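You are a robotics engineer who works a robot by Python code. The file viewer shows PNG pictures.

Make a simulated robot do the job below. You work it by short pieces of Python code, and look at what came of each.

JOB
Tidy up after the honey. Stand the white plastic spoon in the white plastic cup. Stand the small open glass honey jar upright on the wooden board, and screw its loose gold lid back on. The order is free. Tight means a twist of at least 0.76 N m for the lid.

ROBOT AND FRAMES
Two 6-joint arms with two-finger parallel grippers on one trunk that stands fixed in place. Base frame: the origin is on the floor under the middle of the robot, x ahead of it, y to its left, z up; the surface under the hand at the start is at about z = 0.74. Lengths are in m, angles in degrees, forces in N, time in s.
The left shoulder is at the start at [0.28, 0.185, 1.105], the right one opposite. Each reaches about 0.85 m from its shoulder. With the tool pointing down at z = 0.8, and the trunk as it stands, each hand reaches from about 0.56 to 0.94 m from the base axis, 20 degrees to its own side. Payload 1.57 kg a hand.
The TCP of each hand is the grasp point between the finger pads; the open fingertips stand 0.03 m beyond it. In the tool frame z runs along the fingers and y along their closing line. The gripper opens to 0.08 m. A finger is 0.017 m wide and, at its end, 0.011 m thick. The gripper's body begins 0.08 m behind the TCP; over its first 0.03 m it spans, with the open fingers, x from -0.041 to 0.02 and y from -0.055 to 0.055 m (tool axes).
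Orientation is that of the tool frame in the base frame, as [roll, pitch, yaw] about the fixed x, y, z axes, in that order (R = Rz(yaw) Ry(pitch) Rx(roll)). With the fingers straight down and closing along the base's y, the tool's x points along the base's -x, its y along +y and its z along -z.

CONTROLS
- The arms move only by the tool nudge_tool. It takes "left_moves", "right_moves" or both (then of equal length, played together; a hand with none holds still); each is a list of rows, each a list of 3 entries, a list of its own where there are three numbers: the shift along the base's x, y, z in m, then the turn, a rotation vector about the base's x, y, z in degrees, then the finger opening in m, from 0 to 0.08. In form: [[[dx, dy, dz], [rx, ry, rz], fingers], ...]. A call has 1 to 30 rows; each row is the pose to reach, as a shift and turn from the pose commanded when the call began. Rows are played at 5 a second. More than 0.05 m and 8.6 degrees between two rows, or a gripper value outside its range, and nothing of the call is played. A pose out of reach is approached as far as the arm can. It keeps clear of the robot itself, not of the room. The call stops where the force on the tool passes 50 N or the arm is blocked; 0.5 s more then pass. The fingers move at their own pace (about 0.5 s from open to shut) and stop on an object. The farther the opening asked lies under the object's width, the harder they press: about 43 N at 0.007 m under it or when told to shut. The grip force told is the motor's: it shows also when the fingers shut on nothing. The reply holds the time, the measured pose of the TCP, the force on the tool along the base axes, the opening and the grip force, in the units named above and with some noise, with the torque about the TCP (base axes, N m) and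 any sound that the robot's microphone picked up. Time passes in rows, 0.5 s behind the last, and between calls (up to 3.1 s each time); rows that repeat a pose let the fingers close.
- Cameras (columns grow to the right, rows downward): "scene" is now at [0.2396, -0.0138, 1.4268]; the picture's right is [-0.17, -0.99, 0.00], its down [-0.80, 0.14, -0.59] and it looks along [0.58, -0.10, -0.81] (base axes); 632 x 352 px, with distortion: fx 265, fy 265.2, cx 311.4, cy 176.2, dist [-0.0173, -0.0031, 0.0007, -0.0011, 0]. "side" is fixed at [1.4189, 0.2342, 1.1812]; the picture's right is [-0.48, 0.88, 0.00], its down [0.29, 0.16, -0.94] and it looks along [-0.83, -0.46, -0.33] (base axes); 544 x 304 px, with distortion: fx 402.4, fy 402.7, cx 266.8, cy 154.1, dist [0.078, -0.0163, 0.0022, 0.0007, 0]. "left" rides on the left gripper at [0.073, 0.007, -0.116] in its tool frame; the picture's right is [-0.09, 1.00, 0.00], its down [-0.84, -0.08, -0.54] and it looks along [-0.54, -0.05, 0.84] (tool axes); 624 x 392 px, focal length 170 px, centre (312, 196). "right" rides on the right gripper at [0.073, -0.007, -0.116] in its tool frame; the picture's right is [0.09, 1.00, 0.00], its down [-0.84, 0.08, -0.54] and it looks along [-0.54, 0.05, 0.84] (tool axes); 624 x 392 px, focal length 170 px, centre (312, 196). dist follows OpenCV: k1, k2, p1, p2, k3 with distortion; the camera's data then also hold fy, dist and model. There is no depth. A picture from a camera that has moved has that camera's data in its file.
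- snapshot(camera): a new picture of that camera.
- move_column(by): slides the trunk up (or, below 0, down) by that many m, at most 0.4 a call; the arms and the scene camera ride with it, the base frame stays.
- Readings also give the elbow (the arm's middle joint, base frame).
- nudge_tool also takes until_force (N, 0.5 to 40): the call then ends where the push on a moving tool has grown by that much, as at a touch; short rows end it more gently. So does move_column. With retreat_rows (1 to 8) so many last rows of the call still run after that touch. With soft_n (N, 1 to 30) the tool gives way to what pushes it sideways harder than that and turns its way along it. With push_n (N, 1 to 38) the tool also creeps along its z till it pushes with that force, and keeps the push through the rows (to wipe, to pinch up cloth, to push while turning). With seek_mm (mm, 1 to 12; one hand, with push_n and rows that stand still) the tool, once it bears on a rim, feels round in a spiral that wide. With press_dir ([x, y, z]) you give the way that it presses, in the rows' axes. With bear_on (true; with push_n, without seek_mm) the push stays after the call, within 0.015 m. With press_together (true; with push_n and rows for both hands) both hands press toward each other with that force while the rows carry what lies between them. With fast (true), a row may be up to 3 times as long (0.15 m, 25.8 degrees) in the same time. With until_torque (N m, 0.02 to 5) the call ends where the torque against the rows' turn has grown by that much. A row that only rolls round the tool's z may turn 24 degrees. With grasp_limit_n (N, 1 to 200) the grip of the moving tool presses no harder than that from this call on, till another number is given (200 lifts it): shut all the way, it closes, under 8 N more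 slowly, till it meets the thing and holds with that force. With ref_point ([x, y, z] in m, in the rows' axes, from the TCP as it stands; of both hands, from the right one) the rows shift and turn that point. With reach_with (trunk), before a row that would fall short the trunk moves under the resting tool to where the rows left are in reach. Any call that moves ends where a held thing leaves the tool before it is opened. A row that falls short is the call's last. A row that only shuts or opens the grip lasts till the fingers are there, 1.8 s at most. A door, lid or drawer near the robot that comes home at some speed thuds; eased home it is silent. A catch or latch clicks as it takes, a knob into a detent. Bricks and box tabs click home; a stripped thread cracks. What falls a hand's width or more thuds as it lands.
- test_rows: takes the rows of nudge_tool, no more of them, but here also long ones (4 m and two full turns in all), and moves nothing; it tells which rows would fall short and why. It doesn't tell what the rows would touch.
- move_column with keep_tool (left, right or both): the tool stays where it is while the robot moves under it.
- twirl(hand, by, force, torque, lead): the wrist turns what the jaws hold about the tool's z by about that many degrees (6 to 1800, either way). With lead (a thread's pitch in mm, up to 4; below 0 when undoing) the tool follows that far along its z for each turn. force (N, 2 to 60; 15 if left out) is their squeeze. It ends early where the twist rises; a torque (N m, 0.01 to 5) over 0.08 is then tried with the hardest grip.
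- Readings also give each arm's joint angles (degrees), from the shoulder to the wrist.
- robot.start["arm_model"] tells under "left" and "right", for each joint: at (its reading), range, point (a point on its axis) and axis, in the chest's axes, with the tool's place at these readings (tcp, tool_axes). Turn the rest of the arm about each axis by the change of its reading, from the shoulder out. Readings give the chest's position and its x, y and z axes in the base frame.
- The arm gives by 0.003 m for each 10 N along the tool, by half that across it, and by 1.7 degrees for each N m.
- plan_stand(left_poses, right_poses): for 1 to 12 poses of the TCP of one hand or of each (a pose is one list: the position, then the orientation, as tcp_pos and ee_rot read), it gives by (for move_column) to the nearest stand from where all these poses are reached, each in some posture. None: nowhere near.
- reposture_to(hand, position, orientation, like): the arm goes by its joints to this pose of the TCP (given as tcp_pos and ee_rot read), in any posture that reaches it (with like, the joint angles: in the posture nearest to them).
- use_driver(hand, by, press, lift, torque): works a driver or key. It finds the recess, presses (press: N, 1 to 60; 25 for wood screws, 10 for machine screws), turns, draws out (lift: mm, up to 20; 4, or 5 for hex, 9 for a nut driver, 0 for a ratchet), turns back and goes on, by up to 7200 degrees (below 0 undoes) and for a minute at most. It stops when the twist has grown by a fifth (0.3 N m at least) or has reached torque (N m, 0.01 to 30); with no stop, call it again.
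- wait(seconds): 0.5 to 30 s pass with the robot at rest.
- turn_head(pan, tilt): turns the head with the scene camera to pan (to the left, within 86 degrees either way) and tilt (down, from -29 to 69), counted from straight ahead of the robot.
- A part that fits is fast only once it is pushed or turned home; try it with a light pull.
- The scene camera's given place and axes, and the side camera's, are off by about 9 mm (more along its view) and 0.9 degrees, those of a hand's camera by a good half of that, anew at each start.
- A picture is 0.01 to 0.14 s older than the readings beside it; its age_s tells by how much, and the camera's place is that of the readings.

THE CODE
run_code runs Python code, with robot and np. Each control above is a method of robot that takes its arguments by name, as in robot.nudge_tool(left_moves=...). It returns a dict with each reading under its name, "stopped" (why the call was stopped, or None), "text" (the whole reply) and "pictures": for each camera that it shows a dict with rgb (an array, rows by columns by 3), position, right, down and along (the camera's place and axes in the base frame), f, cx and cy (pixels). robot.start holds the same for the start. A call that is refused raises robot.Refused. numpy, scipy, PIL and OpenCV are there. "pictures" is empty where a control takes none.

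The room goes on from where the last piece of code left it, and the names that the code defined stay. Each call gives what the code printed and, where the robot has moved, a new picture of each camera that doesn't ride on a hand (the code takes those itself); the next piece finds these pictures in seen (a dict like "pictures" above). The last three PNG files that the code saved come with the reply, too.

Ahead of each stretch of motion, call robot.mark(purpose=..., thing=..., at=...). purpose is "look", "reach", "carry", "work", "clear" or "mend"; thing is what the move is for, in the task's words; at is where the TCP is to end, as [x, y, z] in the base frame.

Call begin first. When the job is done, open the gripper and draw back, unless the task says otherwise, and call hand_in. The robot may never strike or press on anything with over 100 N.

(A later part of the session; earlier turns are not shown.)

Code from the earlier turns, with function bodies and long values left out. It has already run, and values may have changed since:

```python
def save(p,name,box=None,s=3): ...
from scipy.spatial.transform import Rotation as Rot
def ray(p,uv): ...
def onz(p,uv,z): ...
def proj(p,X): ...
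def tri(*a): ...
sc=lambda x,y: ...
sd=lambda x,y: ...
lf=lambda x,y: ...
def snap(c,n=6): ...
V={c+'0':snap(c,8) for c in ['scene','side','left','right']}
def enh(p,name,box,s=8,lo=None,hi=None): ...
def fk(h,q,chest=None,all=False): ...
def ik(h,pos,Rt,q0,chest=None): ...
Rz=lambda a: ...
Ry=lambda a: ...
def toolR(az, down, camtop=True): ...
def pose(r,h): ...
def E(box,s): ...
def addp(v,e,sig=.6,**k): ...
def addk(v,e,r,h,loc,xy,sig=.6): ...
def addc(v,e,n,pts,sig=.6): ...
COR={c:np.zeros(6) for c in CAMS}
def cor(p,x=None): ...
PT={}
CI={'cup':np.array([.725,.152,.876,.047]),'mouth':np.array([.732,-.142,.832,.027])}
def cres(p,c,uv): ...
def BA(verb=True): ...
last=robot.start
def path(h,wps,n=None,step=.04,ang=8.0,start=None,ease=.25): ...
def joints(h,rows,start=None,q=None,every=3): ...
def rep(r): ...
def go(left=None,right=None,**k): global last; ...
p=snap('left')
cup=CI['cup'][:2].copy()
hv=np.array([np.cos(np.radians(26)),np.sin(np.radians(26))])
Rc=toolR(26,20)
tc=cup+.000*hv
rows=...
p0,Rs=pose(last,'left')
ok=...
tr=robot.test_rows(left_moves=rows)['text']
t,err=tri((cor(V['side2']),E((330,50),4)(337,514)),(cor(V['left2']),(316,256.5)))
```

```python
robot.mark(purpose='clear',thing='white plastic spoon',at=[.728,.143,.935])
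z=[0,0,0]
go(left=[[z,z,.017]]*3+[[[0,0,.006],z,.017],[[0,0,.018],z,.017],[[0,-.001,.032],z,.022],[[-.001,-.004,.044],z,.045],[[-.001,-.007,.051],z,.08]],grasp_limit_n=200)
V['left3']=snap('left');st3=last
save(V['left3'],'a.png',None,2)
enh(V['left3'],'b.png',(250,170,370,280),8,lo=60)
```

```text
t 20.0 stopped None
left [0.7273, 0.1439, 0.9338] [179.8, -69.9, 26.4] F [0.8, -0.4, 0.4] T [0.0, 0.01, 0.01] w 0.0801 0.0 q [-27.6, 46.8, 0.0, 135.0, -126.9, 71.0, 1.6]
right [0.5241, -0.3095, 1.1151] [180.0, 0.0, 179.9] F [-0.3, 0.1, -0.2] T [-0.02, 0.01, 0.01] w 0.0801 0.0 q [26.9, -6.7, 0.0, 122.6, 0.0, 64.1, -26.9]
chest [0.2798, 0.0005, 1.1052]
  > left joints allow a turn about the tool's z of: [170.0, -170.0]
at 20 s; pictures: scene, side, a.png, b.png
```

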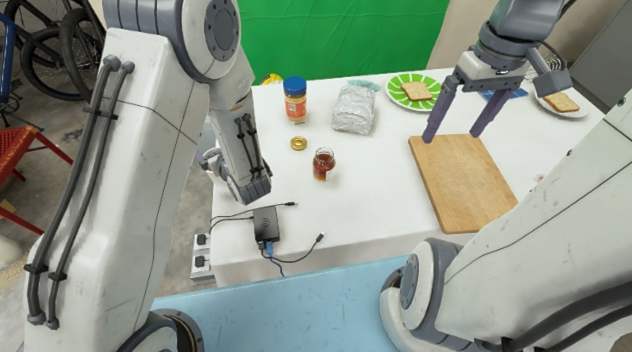

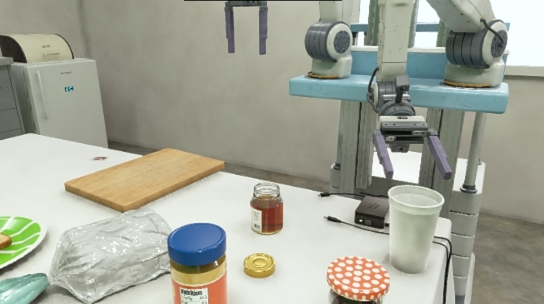

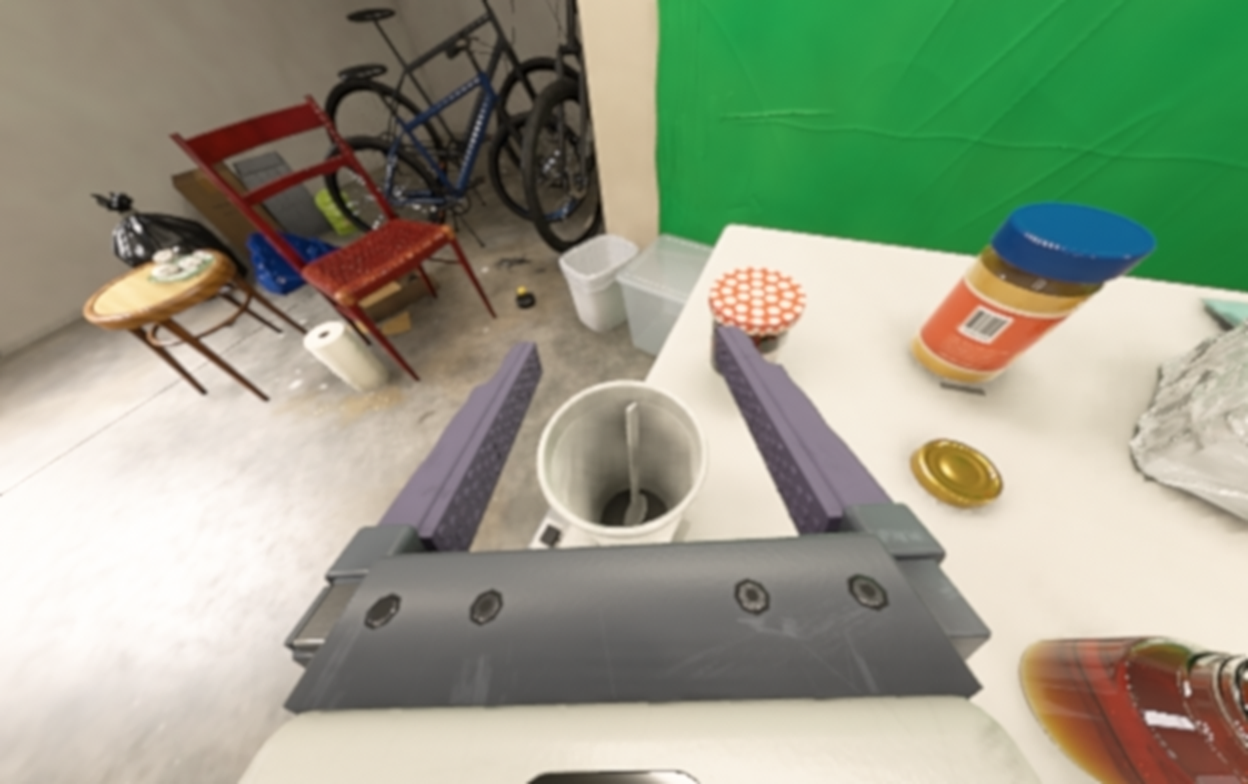

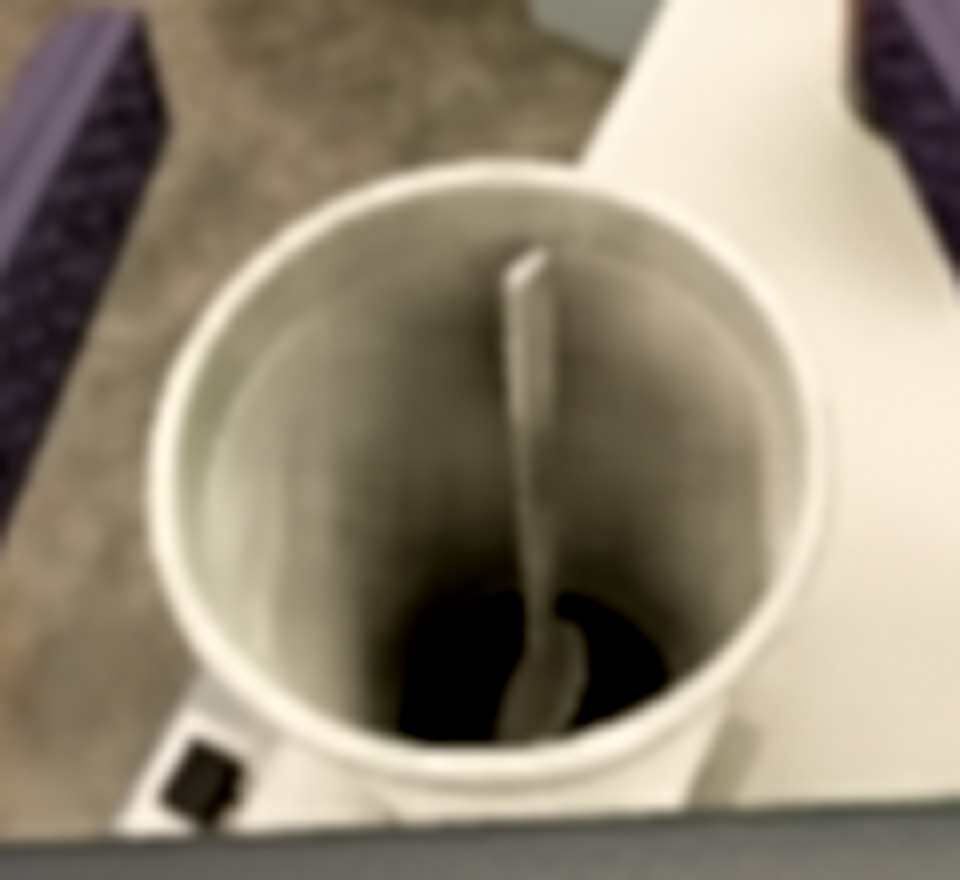

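```python
e=E((0,0),2)
addp('left3',e,lid=(961,470),tape=(962,388),jam=(756,294));addp('left2',e,lid=(917,506),tape=(925,430),jam=(748,357))
addc('left3',E((250,170),8),'cup',[(160,480),(250,270),(500,168),(730,250),(818,450),(740,668),(490,762),(245,680)])
BA(False);print(PT['lid'],CI,COR)
print('pb top',tri((cor(V['left3']),e(1083,228)),(cor(V['side0']),E((40,130),5)(783,535))))
lid=PT['lid'][:2].copy();Rl=toolR(-70,90)
rows=path('right',[(.45,[.72,-.18,1.04],None,None),(.78,[.85,-.093,.92],None,None),(.92,None,Rl,None),(1,[lid[0],lid[1],.815],None,None)],ang=8)
print(len(rows));joints('right',rows)
tr=robot.test_rows(right_moves=rows)['text'];print(tr)
if tr.startswith('every'):
    robot.mark(purpose='reach',thing='gold lid',at=[lid[0],lid[1],.772])
    go(right=rows);st4=last
    for c in ['right','side','left']:V[c+'4']=snap(c)
    save(V['right4'],'a.png',None,2)
    save(V['right4'],'b.png',(250,110,390,220),8)
    save(V['side4'],'c.png',(190,150,330,300),6)
```

```text
[ 0.8707 -0.0817  0.7522] {'cup': array([0.7282, 0.1512, 0.8772, 0.0438]), 'mouth': array([ 0.7332, -0.1383,  0.8349,  0.0269])} {'scene': array([-0.0026,  0.0056,  0.0132,  0.0072,  0.0038, -0.0003]), 'side': array([0.0017, 0.0036, 0.0077, 0.0071, 0.0047, 0.0079]), 'left': array([ 0.0002,  0.002 ,  0.0041, -0.0008, -0.0012, -0.0055]), 'right': array([-0.0011, -0.001 , -0.0039, -0.0186, -0.0057, -0.0114])}
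pb top (array([ 1.0219, -0.0939,  0.8815]), [0.0006, 0.0006])
21
0 [ 0.532 -0.304  1.114] [ 25.  -6.   0. 122.   0.  64. -27.] 0.0
3 [ 0.584 -0.27   1.102] [ 16.   1.   0. 117.   0.  62. -31.] 0.0
6 [ 0.658 -0.221  1.073] [  6.  14.   0. 107.   0.  59. -42.] 0.0
9 [ 0.729 -0.174  1.035] [ -1.  27.   0.  94.   0.  59. -55.] 0.0
12 [ 0.808 -0.121  0.977] [ -7.  45.   0.  73.   0.  61. -70.] 0.0
15 [ 0.855 -0.09   0.906] [ -9.  62.   0.  55.   0.  63. -88.] 0.0
18 [ 0.87  -0.082  0.838] [ -10.   73.    0.   45.    0.   62. -100.] 0.0
20 [ 0.871 -0.082  0.815] [ -10.   76.    0.   43.    0.   61. -100.] 0.0
every row is in reach
t 24.7 stopped None
left [0.7274, 0.144, 0.9338] [179.7, -69.9, 26.4] F [0.6, -0.2, 0.5] T [0.02, 0.02, 0.0] w 0.0801 0.0 q [-27.6, 46.8, 0.0, 135.0, -126.9, 71.0, 1.7]
right [0.8705, -0.0819, 0.8164] [-179.9, -0.2, -69.7] F [-0.2, 0.3, -0.2] T [0.0, -0.01, -0.01] w 0.0801 0.0 q [-9.9, 76.0, 0.0, 42.8, -0.2, 61.1, -100.1]
chest [0.2798, 0.0005, 1.1052]
  > right joints allow a turn about the tool's z of: [270.0, -70.0]
at 25 s; pictures: scene, side, a.png, b.png, c.png
```

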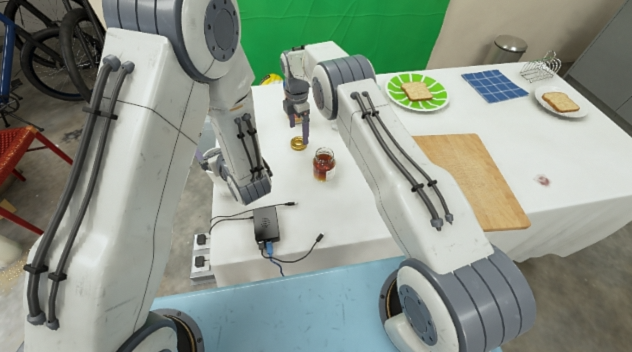

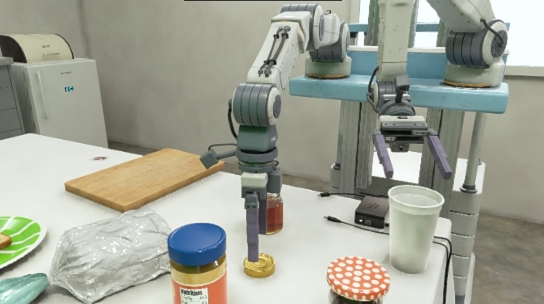

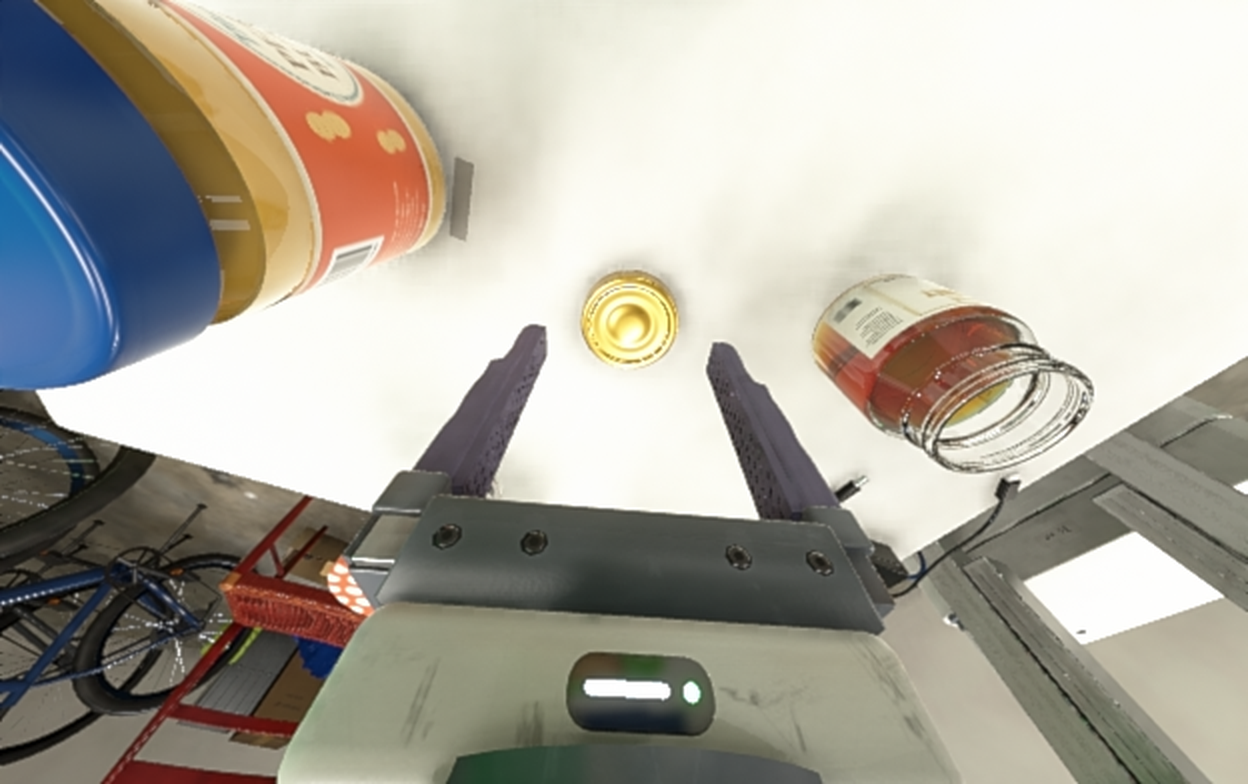

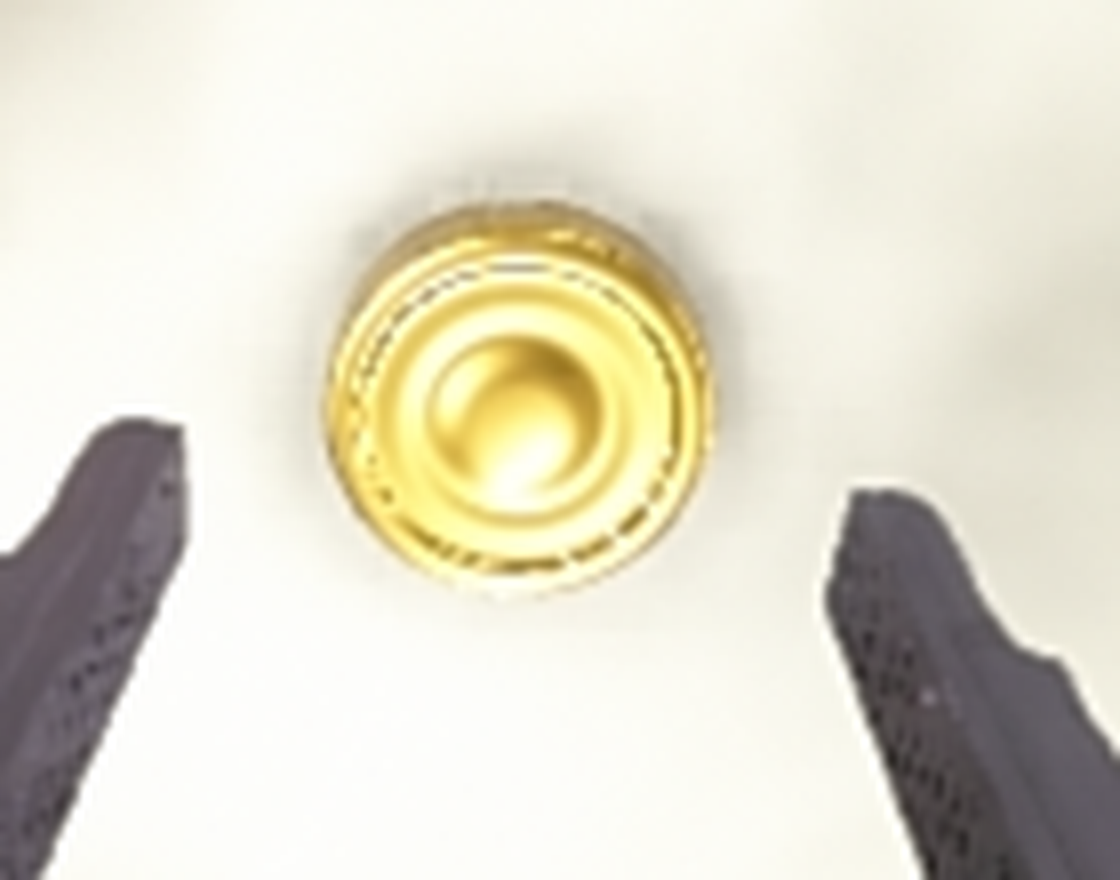

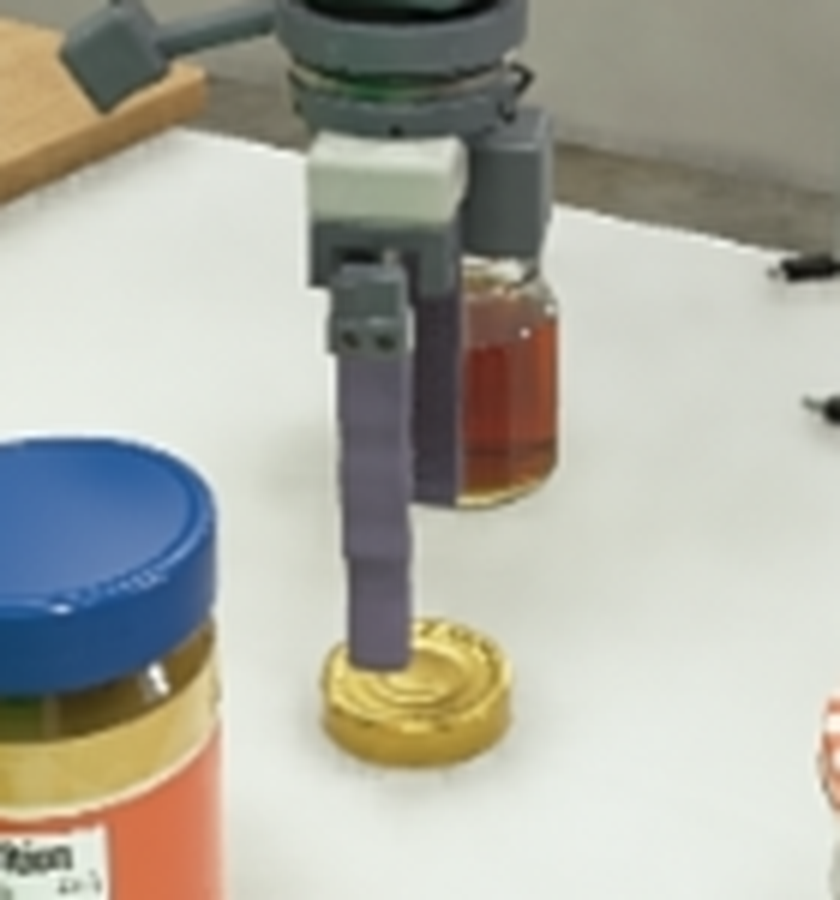

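```python
save(V['right4'],'a.png',(395,125,560,260),7)
save(V['left4'],'b.png',(420,120,624,290),6)
save(V['side4'],'c.png',(235,225,285,285),16)
```

```text
at 25 s; pictures: a.png, b.png, c.png
```

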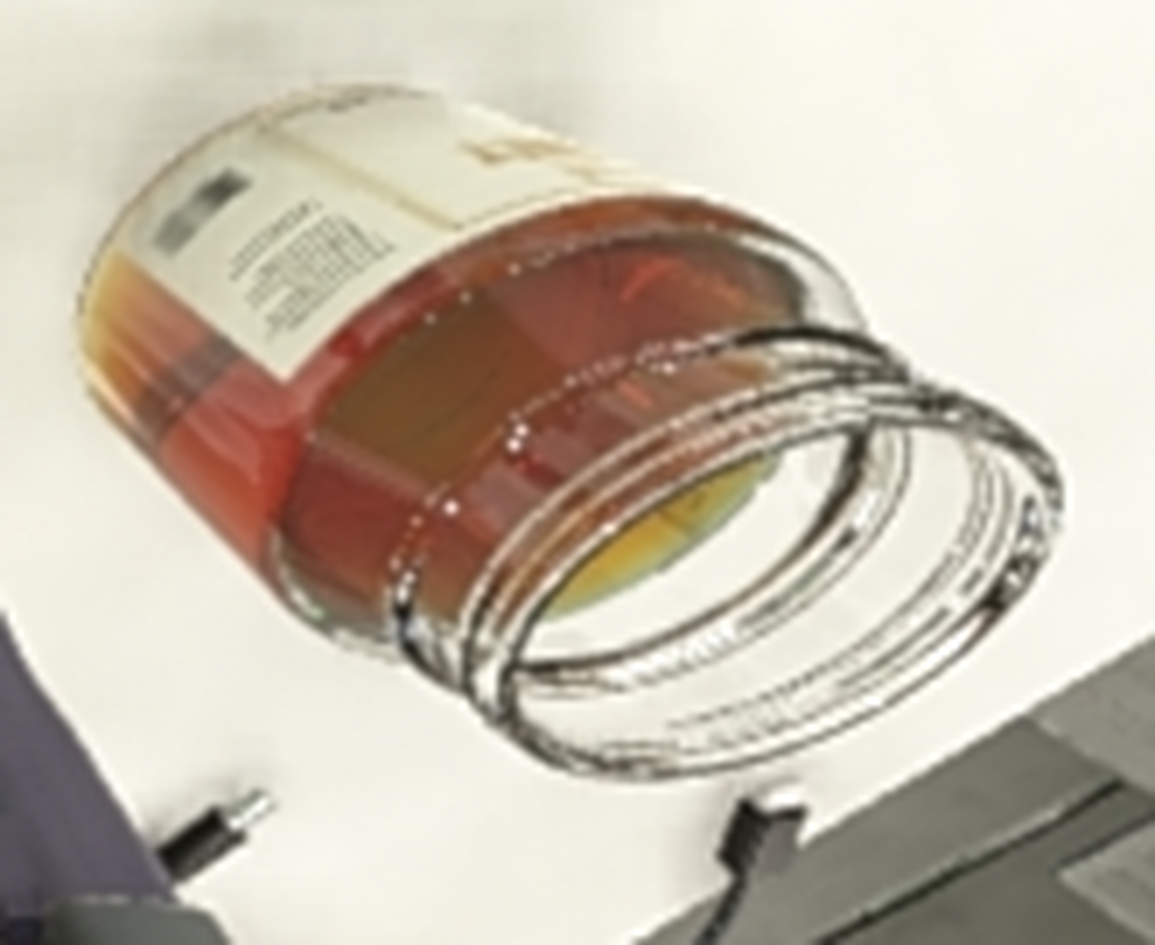

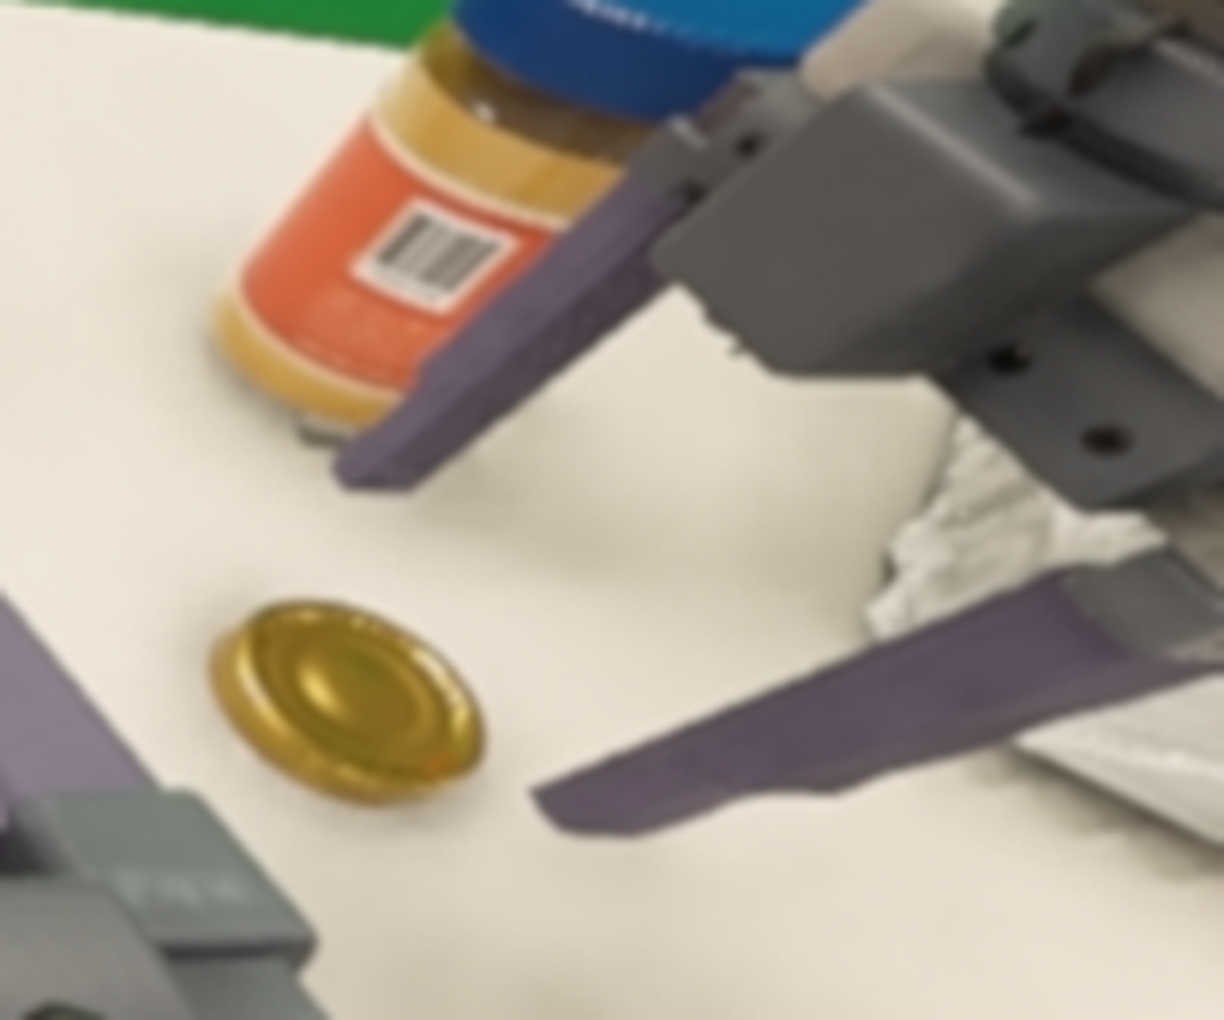

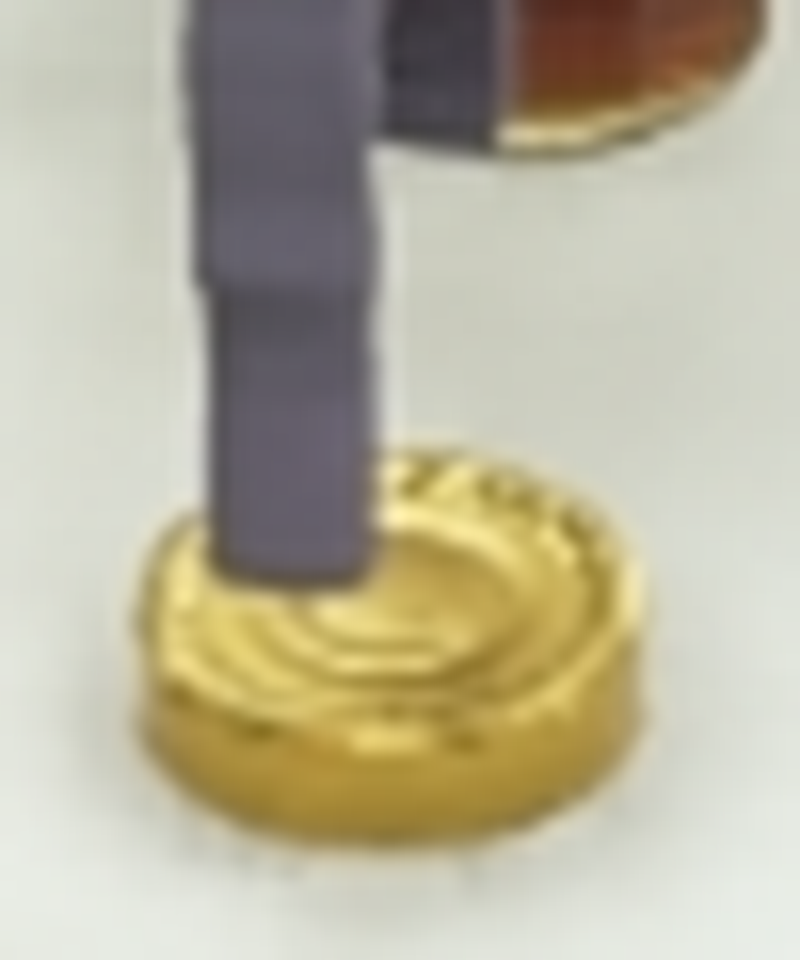

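```python
e=E((250,110),8)
addp('right4',e,.4,lid=(517,422))
addc('right4',e,'lidtop',[(324,425),(345,505),(420,578),(520,600),(620,570),(690,500),(715,410)],.4)
addc('right4',e,'lidbot',[(375,262),(440,215),(525,198),(610,220),(675,280)],.4)
addp('right4',E((0,0),2),tape=(462,199))
e=E((395,125),7)
addp('right4',e,1,plug2=(760,840))
addc('right4',e,'mouth',[(500,712),(560,765),(650,777),(780,750),(900,697),(1010,608),(1060,515),(1030,445),(940,402)],.8)
e=E((235,225),16)
addc('side4',e,'lidbot',[(145,740),(230,815),(390,848),(550,815),(638,730)],.4)
addc('side4',e,'lidtop',[(140,600),(180,530),(440,447),(560,480),(640,570)],.4)
addk('side4',e,st4,'right',[0,-.050,.03],(292,586),.5)
e=E((420,120),6)
addc('left4',e,'lidbot',[(211,672),(235,730),(300,783),(375,805)])
addc('left4',e,'lidtop',[(265,607),(320,600),(390,622),(455,672),(486,735)])
addk('left4',e,st4,'right',[0,-.04,.03],(378,490),.8)
CI['lidtop']=np.array([.8707,-.0817,.753,.028]);CI['lidbot']=np.array([.8707,-.0817,.740,.028])
BA()
```

```text
scene0 bB [-0.4 -0.9]
side0 bB [1.1 0.3]
side0 stain [ 1.5 -1.6]
right0 lid [1.4 0.3]
right0 bB [-1.  -0.4]
right0 stain [-0.1  2. ]
left3 tape [0.6 1. ]
left3 jam [0.2 1.3]
left2 lid [ 0.1 -1.2]
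scene0 tip [1.4 1.3]
scene0 tip [1.  0.7]
left0 tip [ 1.2 -0.3]
left0 tip [ 0.9 -1.4]
left0 tip [-2.1  0.4]
left0 tip [-2.  -0.2]
right0 tip [-0.4 -1.3]
side1 tip [ 1.  -1.6]
side1 tip [-0.1 -1.4]
left4 tip [-0.4  1.7]
side0 mouth [-0.   0.6  0.7  0.6  0.6 -1.5]
left0 mouth [ 0.3  1.4  0.6 -0.2  0.8  1. ]
left1 cup [-0.7 -1.2  0.5  1.1 -0.5  0.3 -0.1 -0.1]
left3 cup [ 0.4  0.7  0.4  0.1 -0.8  0.4 -1.3  0. ]
right4 mouth [ 0.1 -0.3 -0.2 -0.2  0.2  0.2 -0.  -1.2  0.7]
scene [-4.4  4.6 12.3] [0.29 0.37 0.04]
side [0.1 3.1 4.9] [0.32 0.31 0.41]
left [-0.   1.7  4.5] [-0.09 -0.01 -0.21]
right [-0.5  0.1 -5.5] [-0.93 -0.48 -0.66]
bA [ 0.8304 -0.4637  0.7582]
bB [ 0.474  -0.4199  0.7579]
bC [ 0.8034 -0.705   0.7583]
bD [ 0.4503 -0.6655  0.7582]
fl1 [0.7637 0.4484 0.1181]
fl2 [0.8761 0.4446 0.1252]
hend [0.84   0.0684 0.745 ]
hubA [0.625  0.0219 0.7669]
jam [0.9326 0.114  0.8339]
lid [ 0.8709 -0.0817  0.7516]
logo [0.5793 0.0502 0.7693]
neck [0.7568 0.0285 0.7435]
plug1 [ 0.6393 -0.0225  0.7454]
plug2 [ 0.5231 -0.0861  0.7427]
stain [ 0.5932 -0.8177  0.7468]
tape [ 0.9765 -0.1002  0.7395]
cup [0.7286 0.1514 0.8766 0.0438]
lidbot [ 0.8707 -0.0811  0.7401  0.029 ]
lidtop [ 0.8704 -0.0806  0.7526  0.0282]
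mouth [ 0.7346 -0.1395  0.8323  0.0263]
at 25 s; pictures: none, as the robot has not moved
```

```python
rows=path('right',[(1,[.8707,-.0812,.7718],Rl,.070)],step=.014)
go(right=rows)
V['right5']=snap('right');st5=last
save(V['right5'],'a.png',(250,125,390,235),8)
```

```text
t 26.1 stopped None
left [0.7274, 0.144, 0.9338] [179.7, -69.9, 26.5] F [0.0, 1.2, -0.4] T [0.02, -0.02, 0.01] w 0.0801 0.2 q [-27.6, 46.8, 0.0, 135.0, -126.9, 71.0, 1.7]
right [0.8717, -0.0799, 0.7705] [-179.8, 0.3, -70.3] F [-0.5, -0.3, -1.0] T [-0.01, -0.04, 0.03] w 0.069 0.1 q [-9.9, 82.9, 0.0, 37.1, 0.3, 60.0, -99.9]
chest [0.2798, 0.0005, 1.1052]
  > right joints allow a turn about the tool's z of: [270.0, -70.0]
at 26 s; pictures: scene, side, a.png
```

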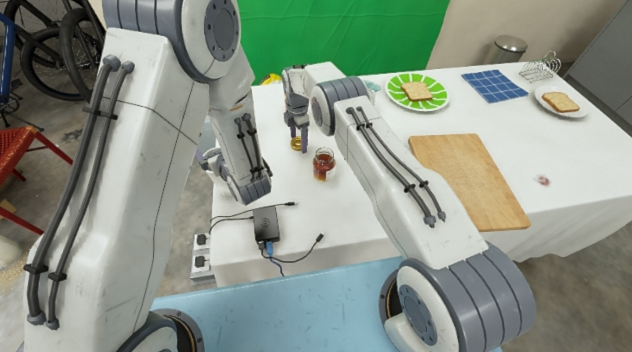

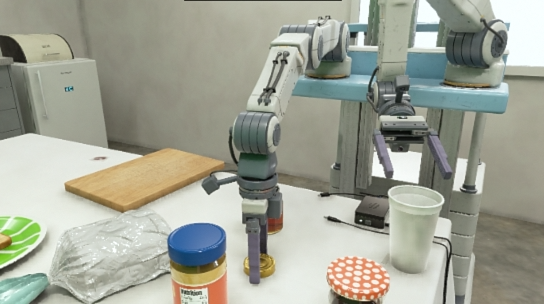

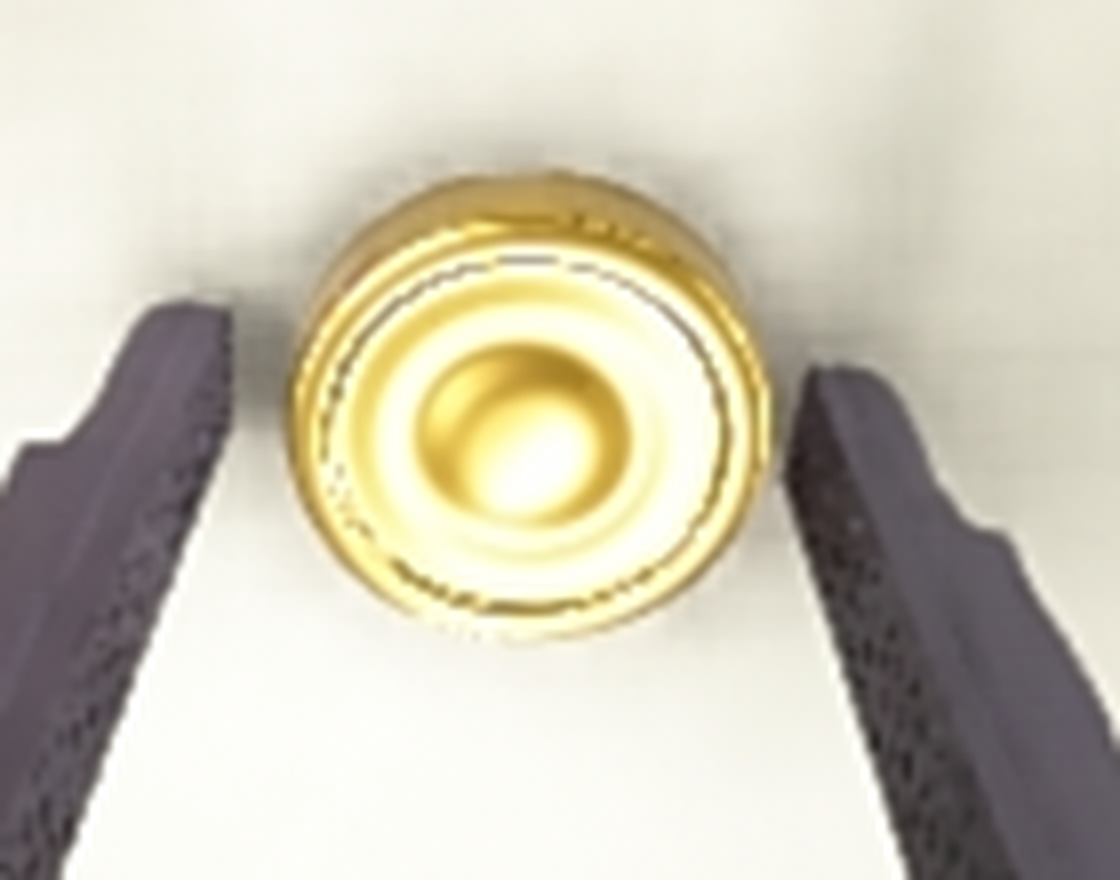

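```python
e=E((250,125),8)
addp('right5',e,.4,lid=(525,440))
addc('right5',e,'lidtop',[(286,420),(310,515),(390,603),(530,642),(660,612),(745,530),(773,430)],.4)
addc('right5',e,'lidbot',[(345,250),(420,193),(535,170),(640,195),(715,260)],.4)
BA(False);print(PT['lid'],CI)
p0,Rs=pose(last,'right')
lid=(CI['lidtop'][:2]+CI['lidbot'][:2])/2
print('lid in tool',Rs.T@(np.r_[lid,.740]-p0))
d=np.r_[lid,.7715]-p0;rv=np.degrees(Rot.from_matrix(Rl@Rs.T).as_rotvec());print(d,rv)
go(right=[[d.tolist(),rv.tolist(),.066],[d.tolist(),rv.tolist(),.061]]+[[d.tolist(),rv.tolist(),.04]]*3)
V['right6']=snap('right');st6=last
save(V['right6'],'a.png',(250,125,390,235),8)
```

```text
[ 0.8711 -0.0815  0.7519] {'cup': array([0.7285, 0.1513, 0.8767, 0.0438]), 'mouth': array([ 0.7347, -0.14  ,  0.8323,  0.0263]), 'lidtop': array([ 0.8704, -0.0806,  0.7526,  0.0281]), 'lidbot': array([ 0.8709, -0.0806,  0.7403,  0.0288])}
lid in tool [0.0005 0.0013 0.0305]
[-0.0011 -0.0007  0.001 ] [-0.3501  0.0862  0.3005]
t 27.4 stopped None
left [0.7274, 0.144, 0.9338] [179.7, -69.9, 26.4] F [-0.6, 0.8, -0.5] T [0.01, 0.03, 0.06] w 0.0801 0.2 q [-27.6, 46.8, 0.0, 135.0, -126.9, 71.0, 1.7]
right [0.871, -0.0807, 0.7717] [179.8, -0.2, -69.8] F [0.2, -0.5, 0.5] T [0.02, 0.0, -0.02] w 0.0576 43.1 q [-10.1, 82.6, 0.0, 37.5, -0.3, 60.0, -99.9]
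chest [0.2798, 0.0005, 1.1052]
  > right joints allow a turn about the tool's z of: [270.0, -70.0]
at 27 s; pictures: scene, side, a.png
```

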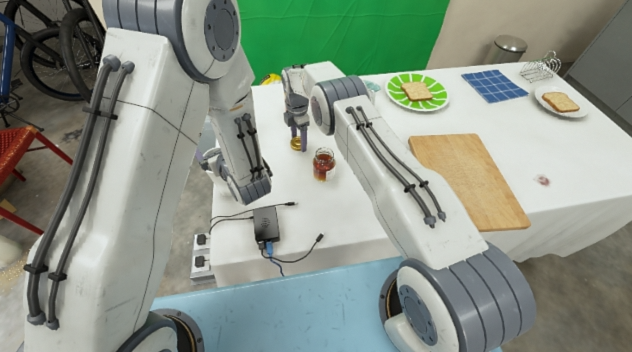

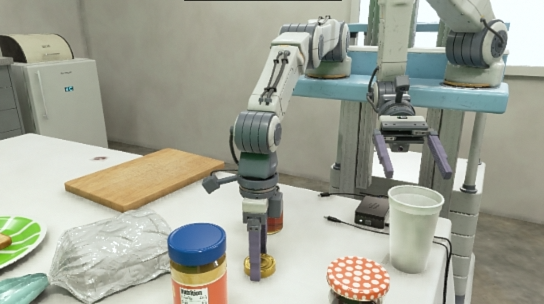

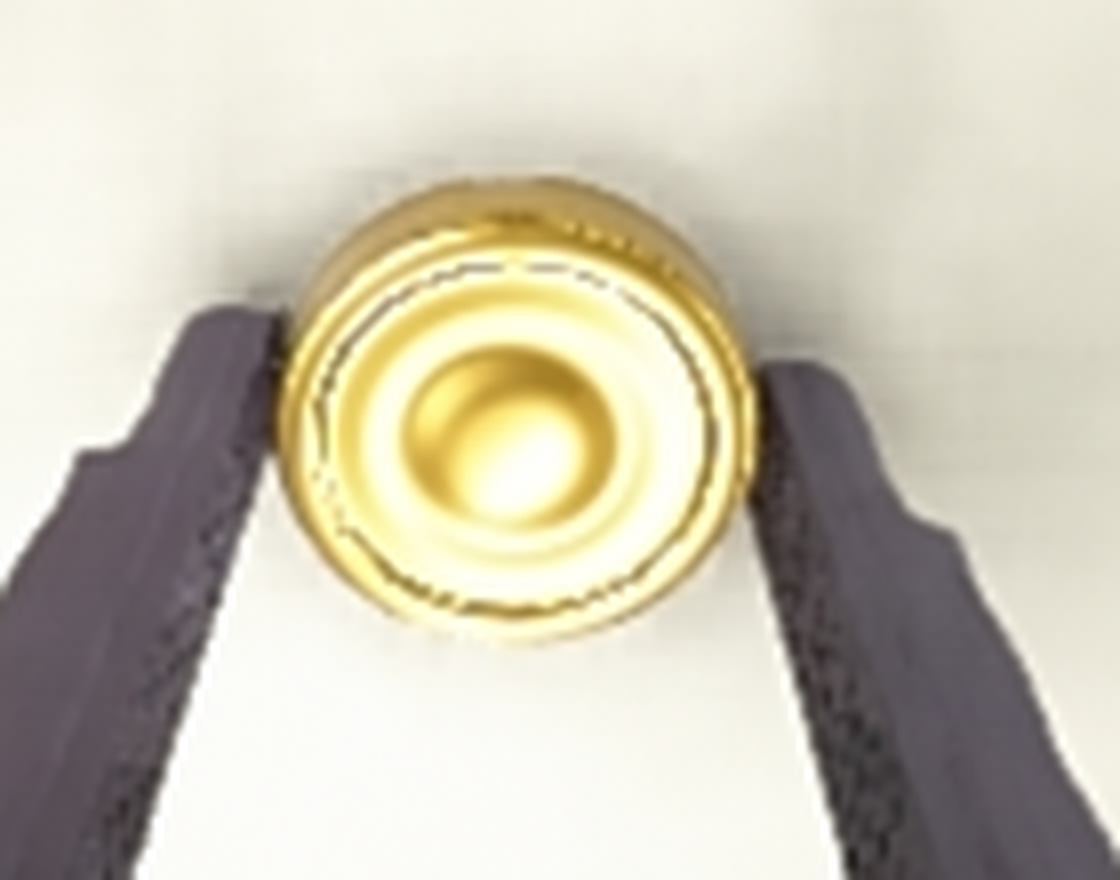

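```python
jar=np.array([.7343,-.1395]);Rj=toolR(-10,90)
rows=path('right',[(.2,[.868,-.082,.82],toolR(-66,90),None),(.55,[.815,-.105,.885],None,None),(1,[jar[0],jar[1],.892],Rj,None)],step=.025,ang=7)
tr=robot.test_rows(right_moves=rows)['text'];print(len(rows),tr)
if tr.startswith('every'):
    robot.mark(purpose='carry',thing='gold lid',at=[jar[0],jar[1],.892])
    go(right=rows);st7=last
    for c in ['right','side','scene']:V[c+'7']=snap(c)
    save(V['right7'],'a.png',(250,95,390,225),8)
    save(V['side7'],'b.png',(235,140,305,240),10)
az=-16;hj=np.array([np.cos(np.radians(az)),np.sin(np.radians(az))]);Rh=toolR(az,13)
pg=jar-.062*hj
rowsL=path('left',[(.33,[.692,.03,.925],None,None),(.72,[.652,-.095,.85],None,None),(.8,None,Rh,None),(.86,[.655,-.116,.815],None,None),(1,[pg[0],pg[1],.793],None,None)],step=.025,ang=6)
joints('left',rowsL)
p0,Rs=pose(last,'left')
for r in rowsL:
    Rm=Rot.from_rotvec(np.radians(r[1])).as_matrix()@Rs
    F=np.array([p0+r[0]+Rm@[-.012,y,zz] for y in(-.058,-.04,.04,.058) for zz in(.03,0,-.04,-.08)])
    print((p0+r[0]).round(3),'jar',round(np.linalg.norm(F[:,:2]-jar,axis=1).min()-.035,3),'cup',round(np.linalg.norm(F[:,:2]-cup,axis=1).min()-.046,3),'zmin',F[:,2].min().round(3))
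print(robot.test_rows(left_moves=rowsL+[[(np.r_[jar,.779]-p0).tolist(),rowsL[-1][1],.08]])['text'])
```

```text
14 every row is in reach
t 30.7 stopped None
left [0.7275, 0.144, 0.9338] [179.7, -69.9, 26.4] F [0.3, 0.2, 0.2] T [0.01, 0.03, -0.02] w 0.0801 0.1 q [-27.6, 46.8, 0.0, 135.0, -126.9, 71.0, 1.7]
right [0.734, -0.1414, 0.8935] [-180.0, 0.1, -10.3] F [-0.1, -0.3, -0.7] T [-0.02, 0.01, -0.02] w 0.0576 43.4 q [-5.6, 42.4, 0.0, 99.1, 0.2, 38.7, -164.3]
chest [0.2799, 0.0005, 1.1052]
  > right joints allow a turn about the tool's z of: [330.0, 0.0]
0 [0.726 0.138 0.934] [ -28.   47.    0.  135. -127.   71.    2.] 0.0
3 [0.713 0.098 0.932] [ -34.   48.    0.  136. -128.   74.    4.] 0.0
6 [0.695 0.039 0.926] [ -42.   50.    0.  137. -130.   77.    7.] 0.0
9 [ 0.674 -0.02   0.907] [ -50.   56.    0.  135. -131.   81.    9.] 0.0
12 [ 0.655 -0.076  0.868] [ -56.   64.    0.  129. -134.   84.   10.] 0.0
15 [ 0.653 -0.111  0.826] [ -55.   73.    0.  121. -142.   88.    9.] 0.0
18 [ 0.666 -0.122  0.799] [ -55.   78.    0.  114. -143.   86.    7.] 0.0
20 [ 0.675 -0.122  0.793] [ -53.   78.    0.  113. -144.   86.    7.] 0.0
[0.726 0.138 0.934] jar 0.164 cup -0.014 zmin 0.912
[0.723 0.128 0.934] jar 0.158 cup -0.022 zmin 0.912
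[0.718 0.115 0.933] jar 0.149 cup -0.036 zmin 0.912
[0.713 0.098 0.932] jar 0.139 cup -0.037 zmin 0.911
[0.707 0.078 0.931] jar 0.124 cup -0.029 zmin 0.909
[0.701 0.059 0.929] jar 0.108 cup -0.012 zmin 0.907
[0.695 0.039 0.926] jar 0.09 cup 0.008 zmin 0.905
[0.689 0.02  0.923] jar 0.071 cup 0.027 zmin 0.902
[0.682 0.    0.917] jar 0.052 cup 0.049 zmin 0.896
[ 0.674 -0.02   0.907] jar 0.035 cup 0.071 zmin 0.887
[ 0.666 -0.04   0.895] jar 0.024 cup 0.093 zmin 0.875
[ 0.66  -0.059  0.882] jar 0.022 cup 0.113 zmin 0.862
[ 0.655 -0.076  0.868] jar 0.026 cup 0.132 zmin 0.849
[ 0.652 -0.091  0.855] jar 0.029 cup 0.147 zmin 0.836
[ 0.652 -0.102  0.841] jar 0.031 cup 0.16 zmin 0.823
[ 0.653 -0.111  0.826] jar 0.034 cup 0.168 zmin 0.808
[ 0.655 -0.117  0.813] jar 0.033 cup 0.173 zmin 0.795
[ 0.66  -0.12   0.805] jar 0.028 cup 0.175 zmin 0.786
[ 0.666 -0.122  0.799] jar 0.023 cup 0.175 zmin 0.78
[ 0.671 -0.122  0.795] jar 0.02 cup 0.175 zmin 0.777
[ 0.675 -0.122  0.793] jar 0.018 cup 0.174 zmin 0.775
left hand would fall short: row 12, 13, 14, 15, 16, 17, 18, 19, 20, 21 (row 12: the arm would meet the other arm; short by 0.009 m and 1.0 degrees; another posture of the arm reaches the last pose; with reach_with the robot looks for a place from which the rows are in reach)
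at 31 s; pictures: scene, side, a.png, b.png
```

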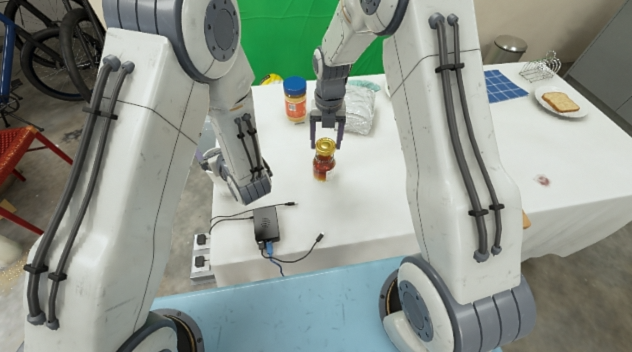

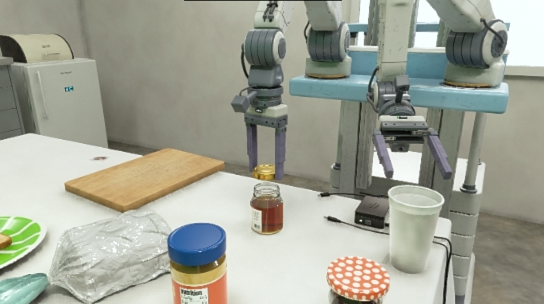

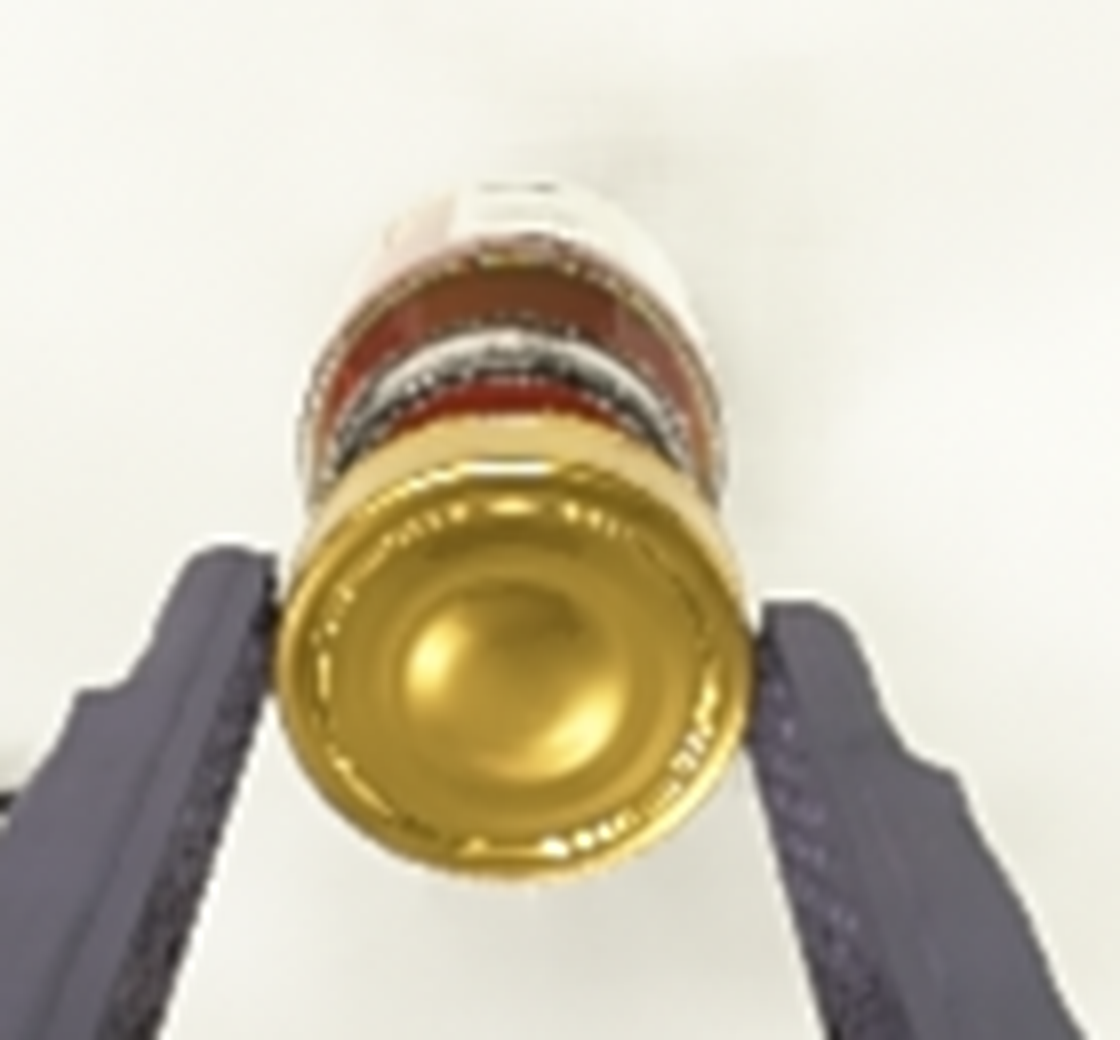

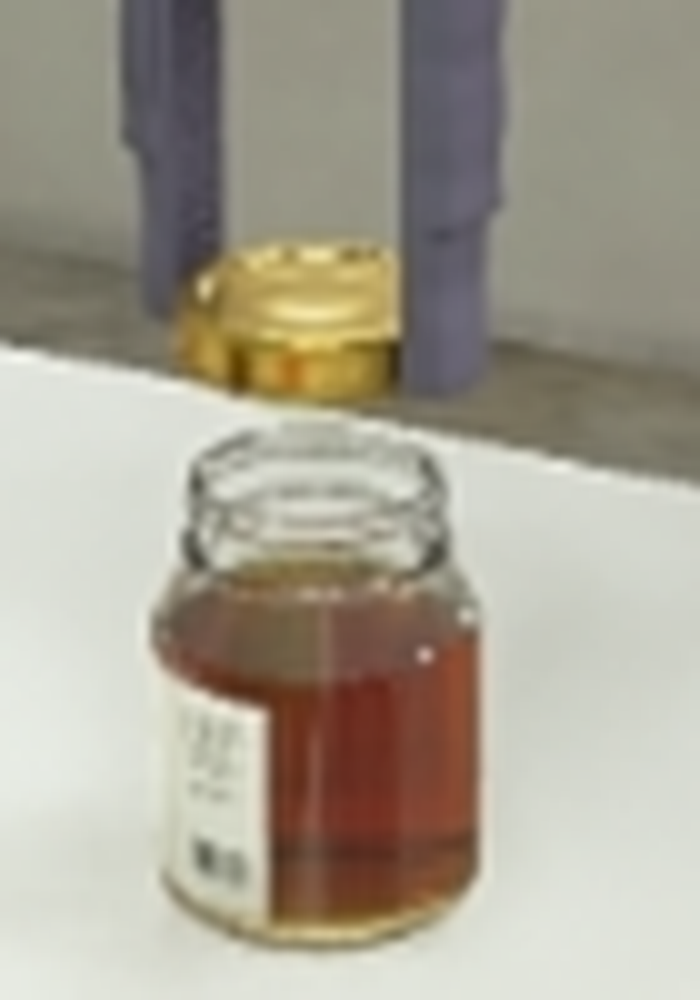

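```python
def mkL(az,down,back,zf=.779,verb=False):
    hj=np.array([np.cos(np.radians(az)),np.sin(np.radians(az))]);nj=np.array([-hj[1],hj[0]]);Rh=toolR(az,down)
    a=jar-back*hj+.055*nj;b=jar-(back-.004)*hj+.012*nj;pg=jar-.055*hj
    rows=path('left',[(.38,[.705,.03,.925],None,None),(.7,None,Rh,None),(.72,[a[0],a[1],.85],None,None),(.88,[b[0],b[1],zf+.028],None,None),(1,[pg[0],pg[1],zf+.012],None,None)],step=.025,ang=6)
    p0,Rs=pose(last,'left');cl=[]
    for r in rows:
        Rm=Rot.from_rotvec(np.radians(r[1])).as_matrix()@Rs
        F=np.array([p0+r[0]+Rm@[-.012,y,zz] for y in(-.058,-.04,.04,.058) for zz in(.03,0,-.04,-.08)]+[p0+r[0]+Rm@[-.045,y,zz] for y in(-.055,.055) for zz in(-.08,-.15,-.22,-.26)])
        dc=np.linalg.norm(F[:,:2]-cup,axis=1)-.046
        cl.append([np.linalg.norm(F[:,:2]-jar,axis=1).min()-.035,np.maximum(dc,F[:,2]-.878).min()])
    fin=[(np.r_[jar,zf]-p0).tolist(),rows[-1][1],.08]
    if verb:joints('left',rows+[fin])
    print(az,down,back,len(rows),np.min(cl,0).round(3),robot.test_rows(left_moves=rows+[fin])['text'])
    return rows,Rh,hj
for az in(-20,-23,-25,-27):
    for down in(13,20): mkL(az,down,.08)
mkL(-25,13,.08,verb=True);
```

```text
-20 13 0.08 20 [0.014 0.026] every row is in reach
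-20 20 0.08 20 [0.016 0.025] every row is in reach
-23 13 0.08 20 [0.014 0.026] every row is in reach
-23 20 0.08 20 [0.016 0.025] left hand would fall short: row 13 (row 13: joint 4 at its end (1 is at the shoulder); short by 0.006 m and 2.0 degrees; another posture of the arm reaches the last pose; with reach_with the robot looks for a place from which the rows are in reach)
-25 13 0.08 20 [0.014 0.026] left hand would fall short: row 13, 14 (row 13: joint 4 at its end (1 is at the shoulder); short by 0.021 m and 5.0 degrees; another posture of the arm reaches the last pose; with reach_with the robot looks for a place from which the rows are in reach)
-25 20 0.08 20 [0.016 0.025] left hand would fall short: row 13, 14, 15 (row 13: joint 4 at its end (1 is at the shoulder); short by 0.021 m and 5.0 degrees; another posture of the arm reaches the last pose; with reach_with the robot looks for a place from which the rows are in reach)
-27 13 0.08 20 [0.014 0.026] left hand would fall short: row 12, 13, 14, 15, 16, 21 (row 12: joint 4 at its end (1 is at the shoulder); short by 0.016 m and 4.0 degrees; the last pose is in reach with the trunk moved by -0.25 m; with reach_with the robot looks for a place from which the rows are in reach)
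-27 20 0.08 20 [0.016 0.025] left hand would fall short: row 12, 13, 14, 15, 16, 21 (row 12: joint 4 at its end (1 is at the shoulder); short by 0.019 m and 4.0 degrees; the last pose is in reach with the trunk moved by -0.2 m; with reach_with the robot looks for a place from which the rows are in reach)
0 [0.726 0.138 0.934] [ -28.   47.    0.  135. -128.   71.    2.] 0.0
3 [0.719 0.099 0.932] [ -32.   48.    0.  138. -134.   75.    5.] 0.0
6 [0.708 0.046 0.927] [ -35.   51.    0.  140. -144.   81.    7.] 0.0
9 [ 0.698 -0.001  0.908] [ -36.   57.    0.  139. -156.   89.    7.] 0.0
12 [ 0.688 -0.045  0.861] [ -37.   68.    0.  132. -164.   96.    5.] 8.6
13 [ 0.683 -0.061  0.845] [ -39.   70.    0.  129. -164.   96.    5.] 7.8
14 [ 0.677 -0.077  0.828] [ -41.   73.    0.  126. -164.   96.    5.] 1.4
15 [ 0.671 -0.092  0.812] [ -44.   76.    0.  123. -162.   95.    6.] 0.0
18 [ 0.681 -0.114  0.793] [ -46.   79.    0.  116. -160.   91.    5.] 0.0
20 [ 0.734 -0.139  0.779] [ -42.   81.    0.  103. -163.   81.    1.] 0.0
-25 13 0.08 20 [0.014 0.026] left hand would fall short: row 13, 14 (row 13: joint 4 at its end (1 is at the shoulder); short by 0.021 m and 5.0 degrees; another posture of the arm reaches the last pose; with reach_with the robot looks for a place from which the rows are in reach)
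at 31 s; pictures: scene, side
```

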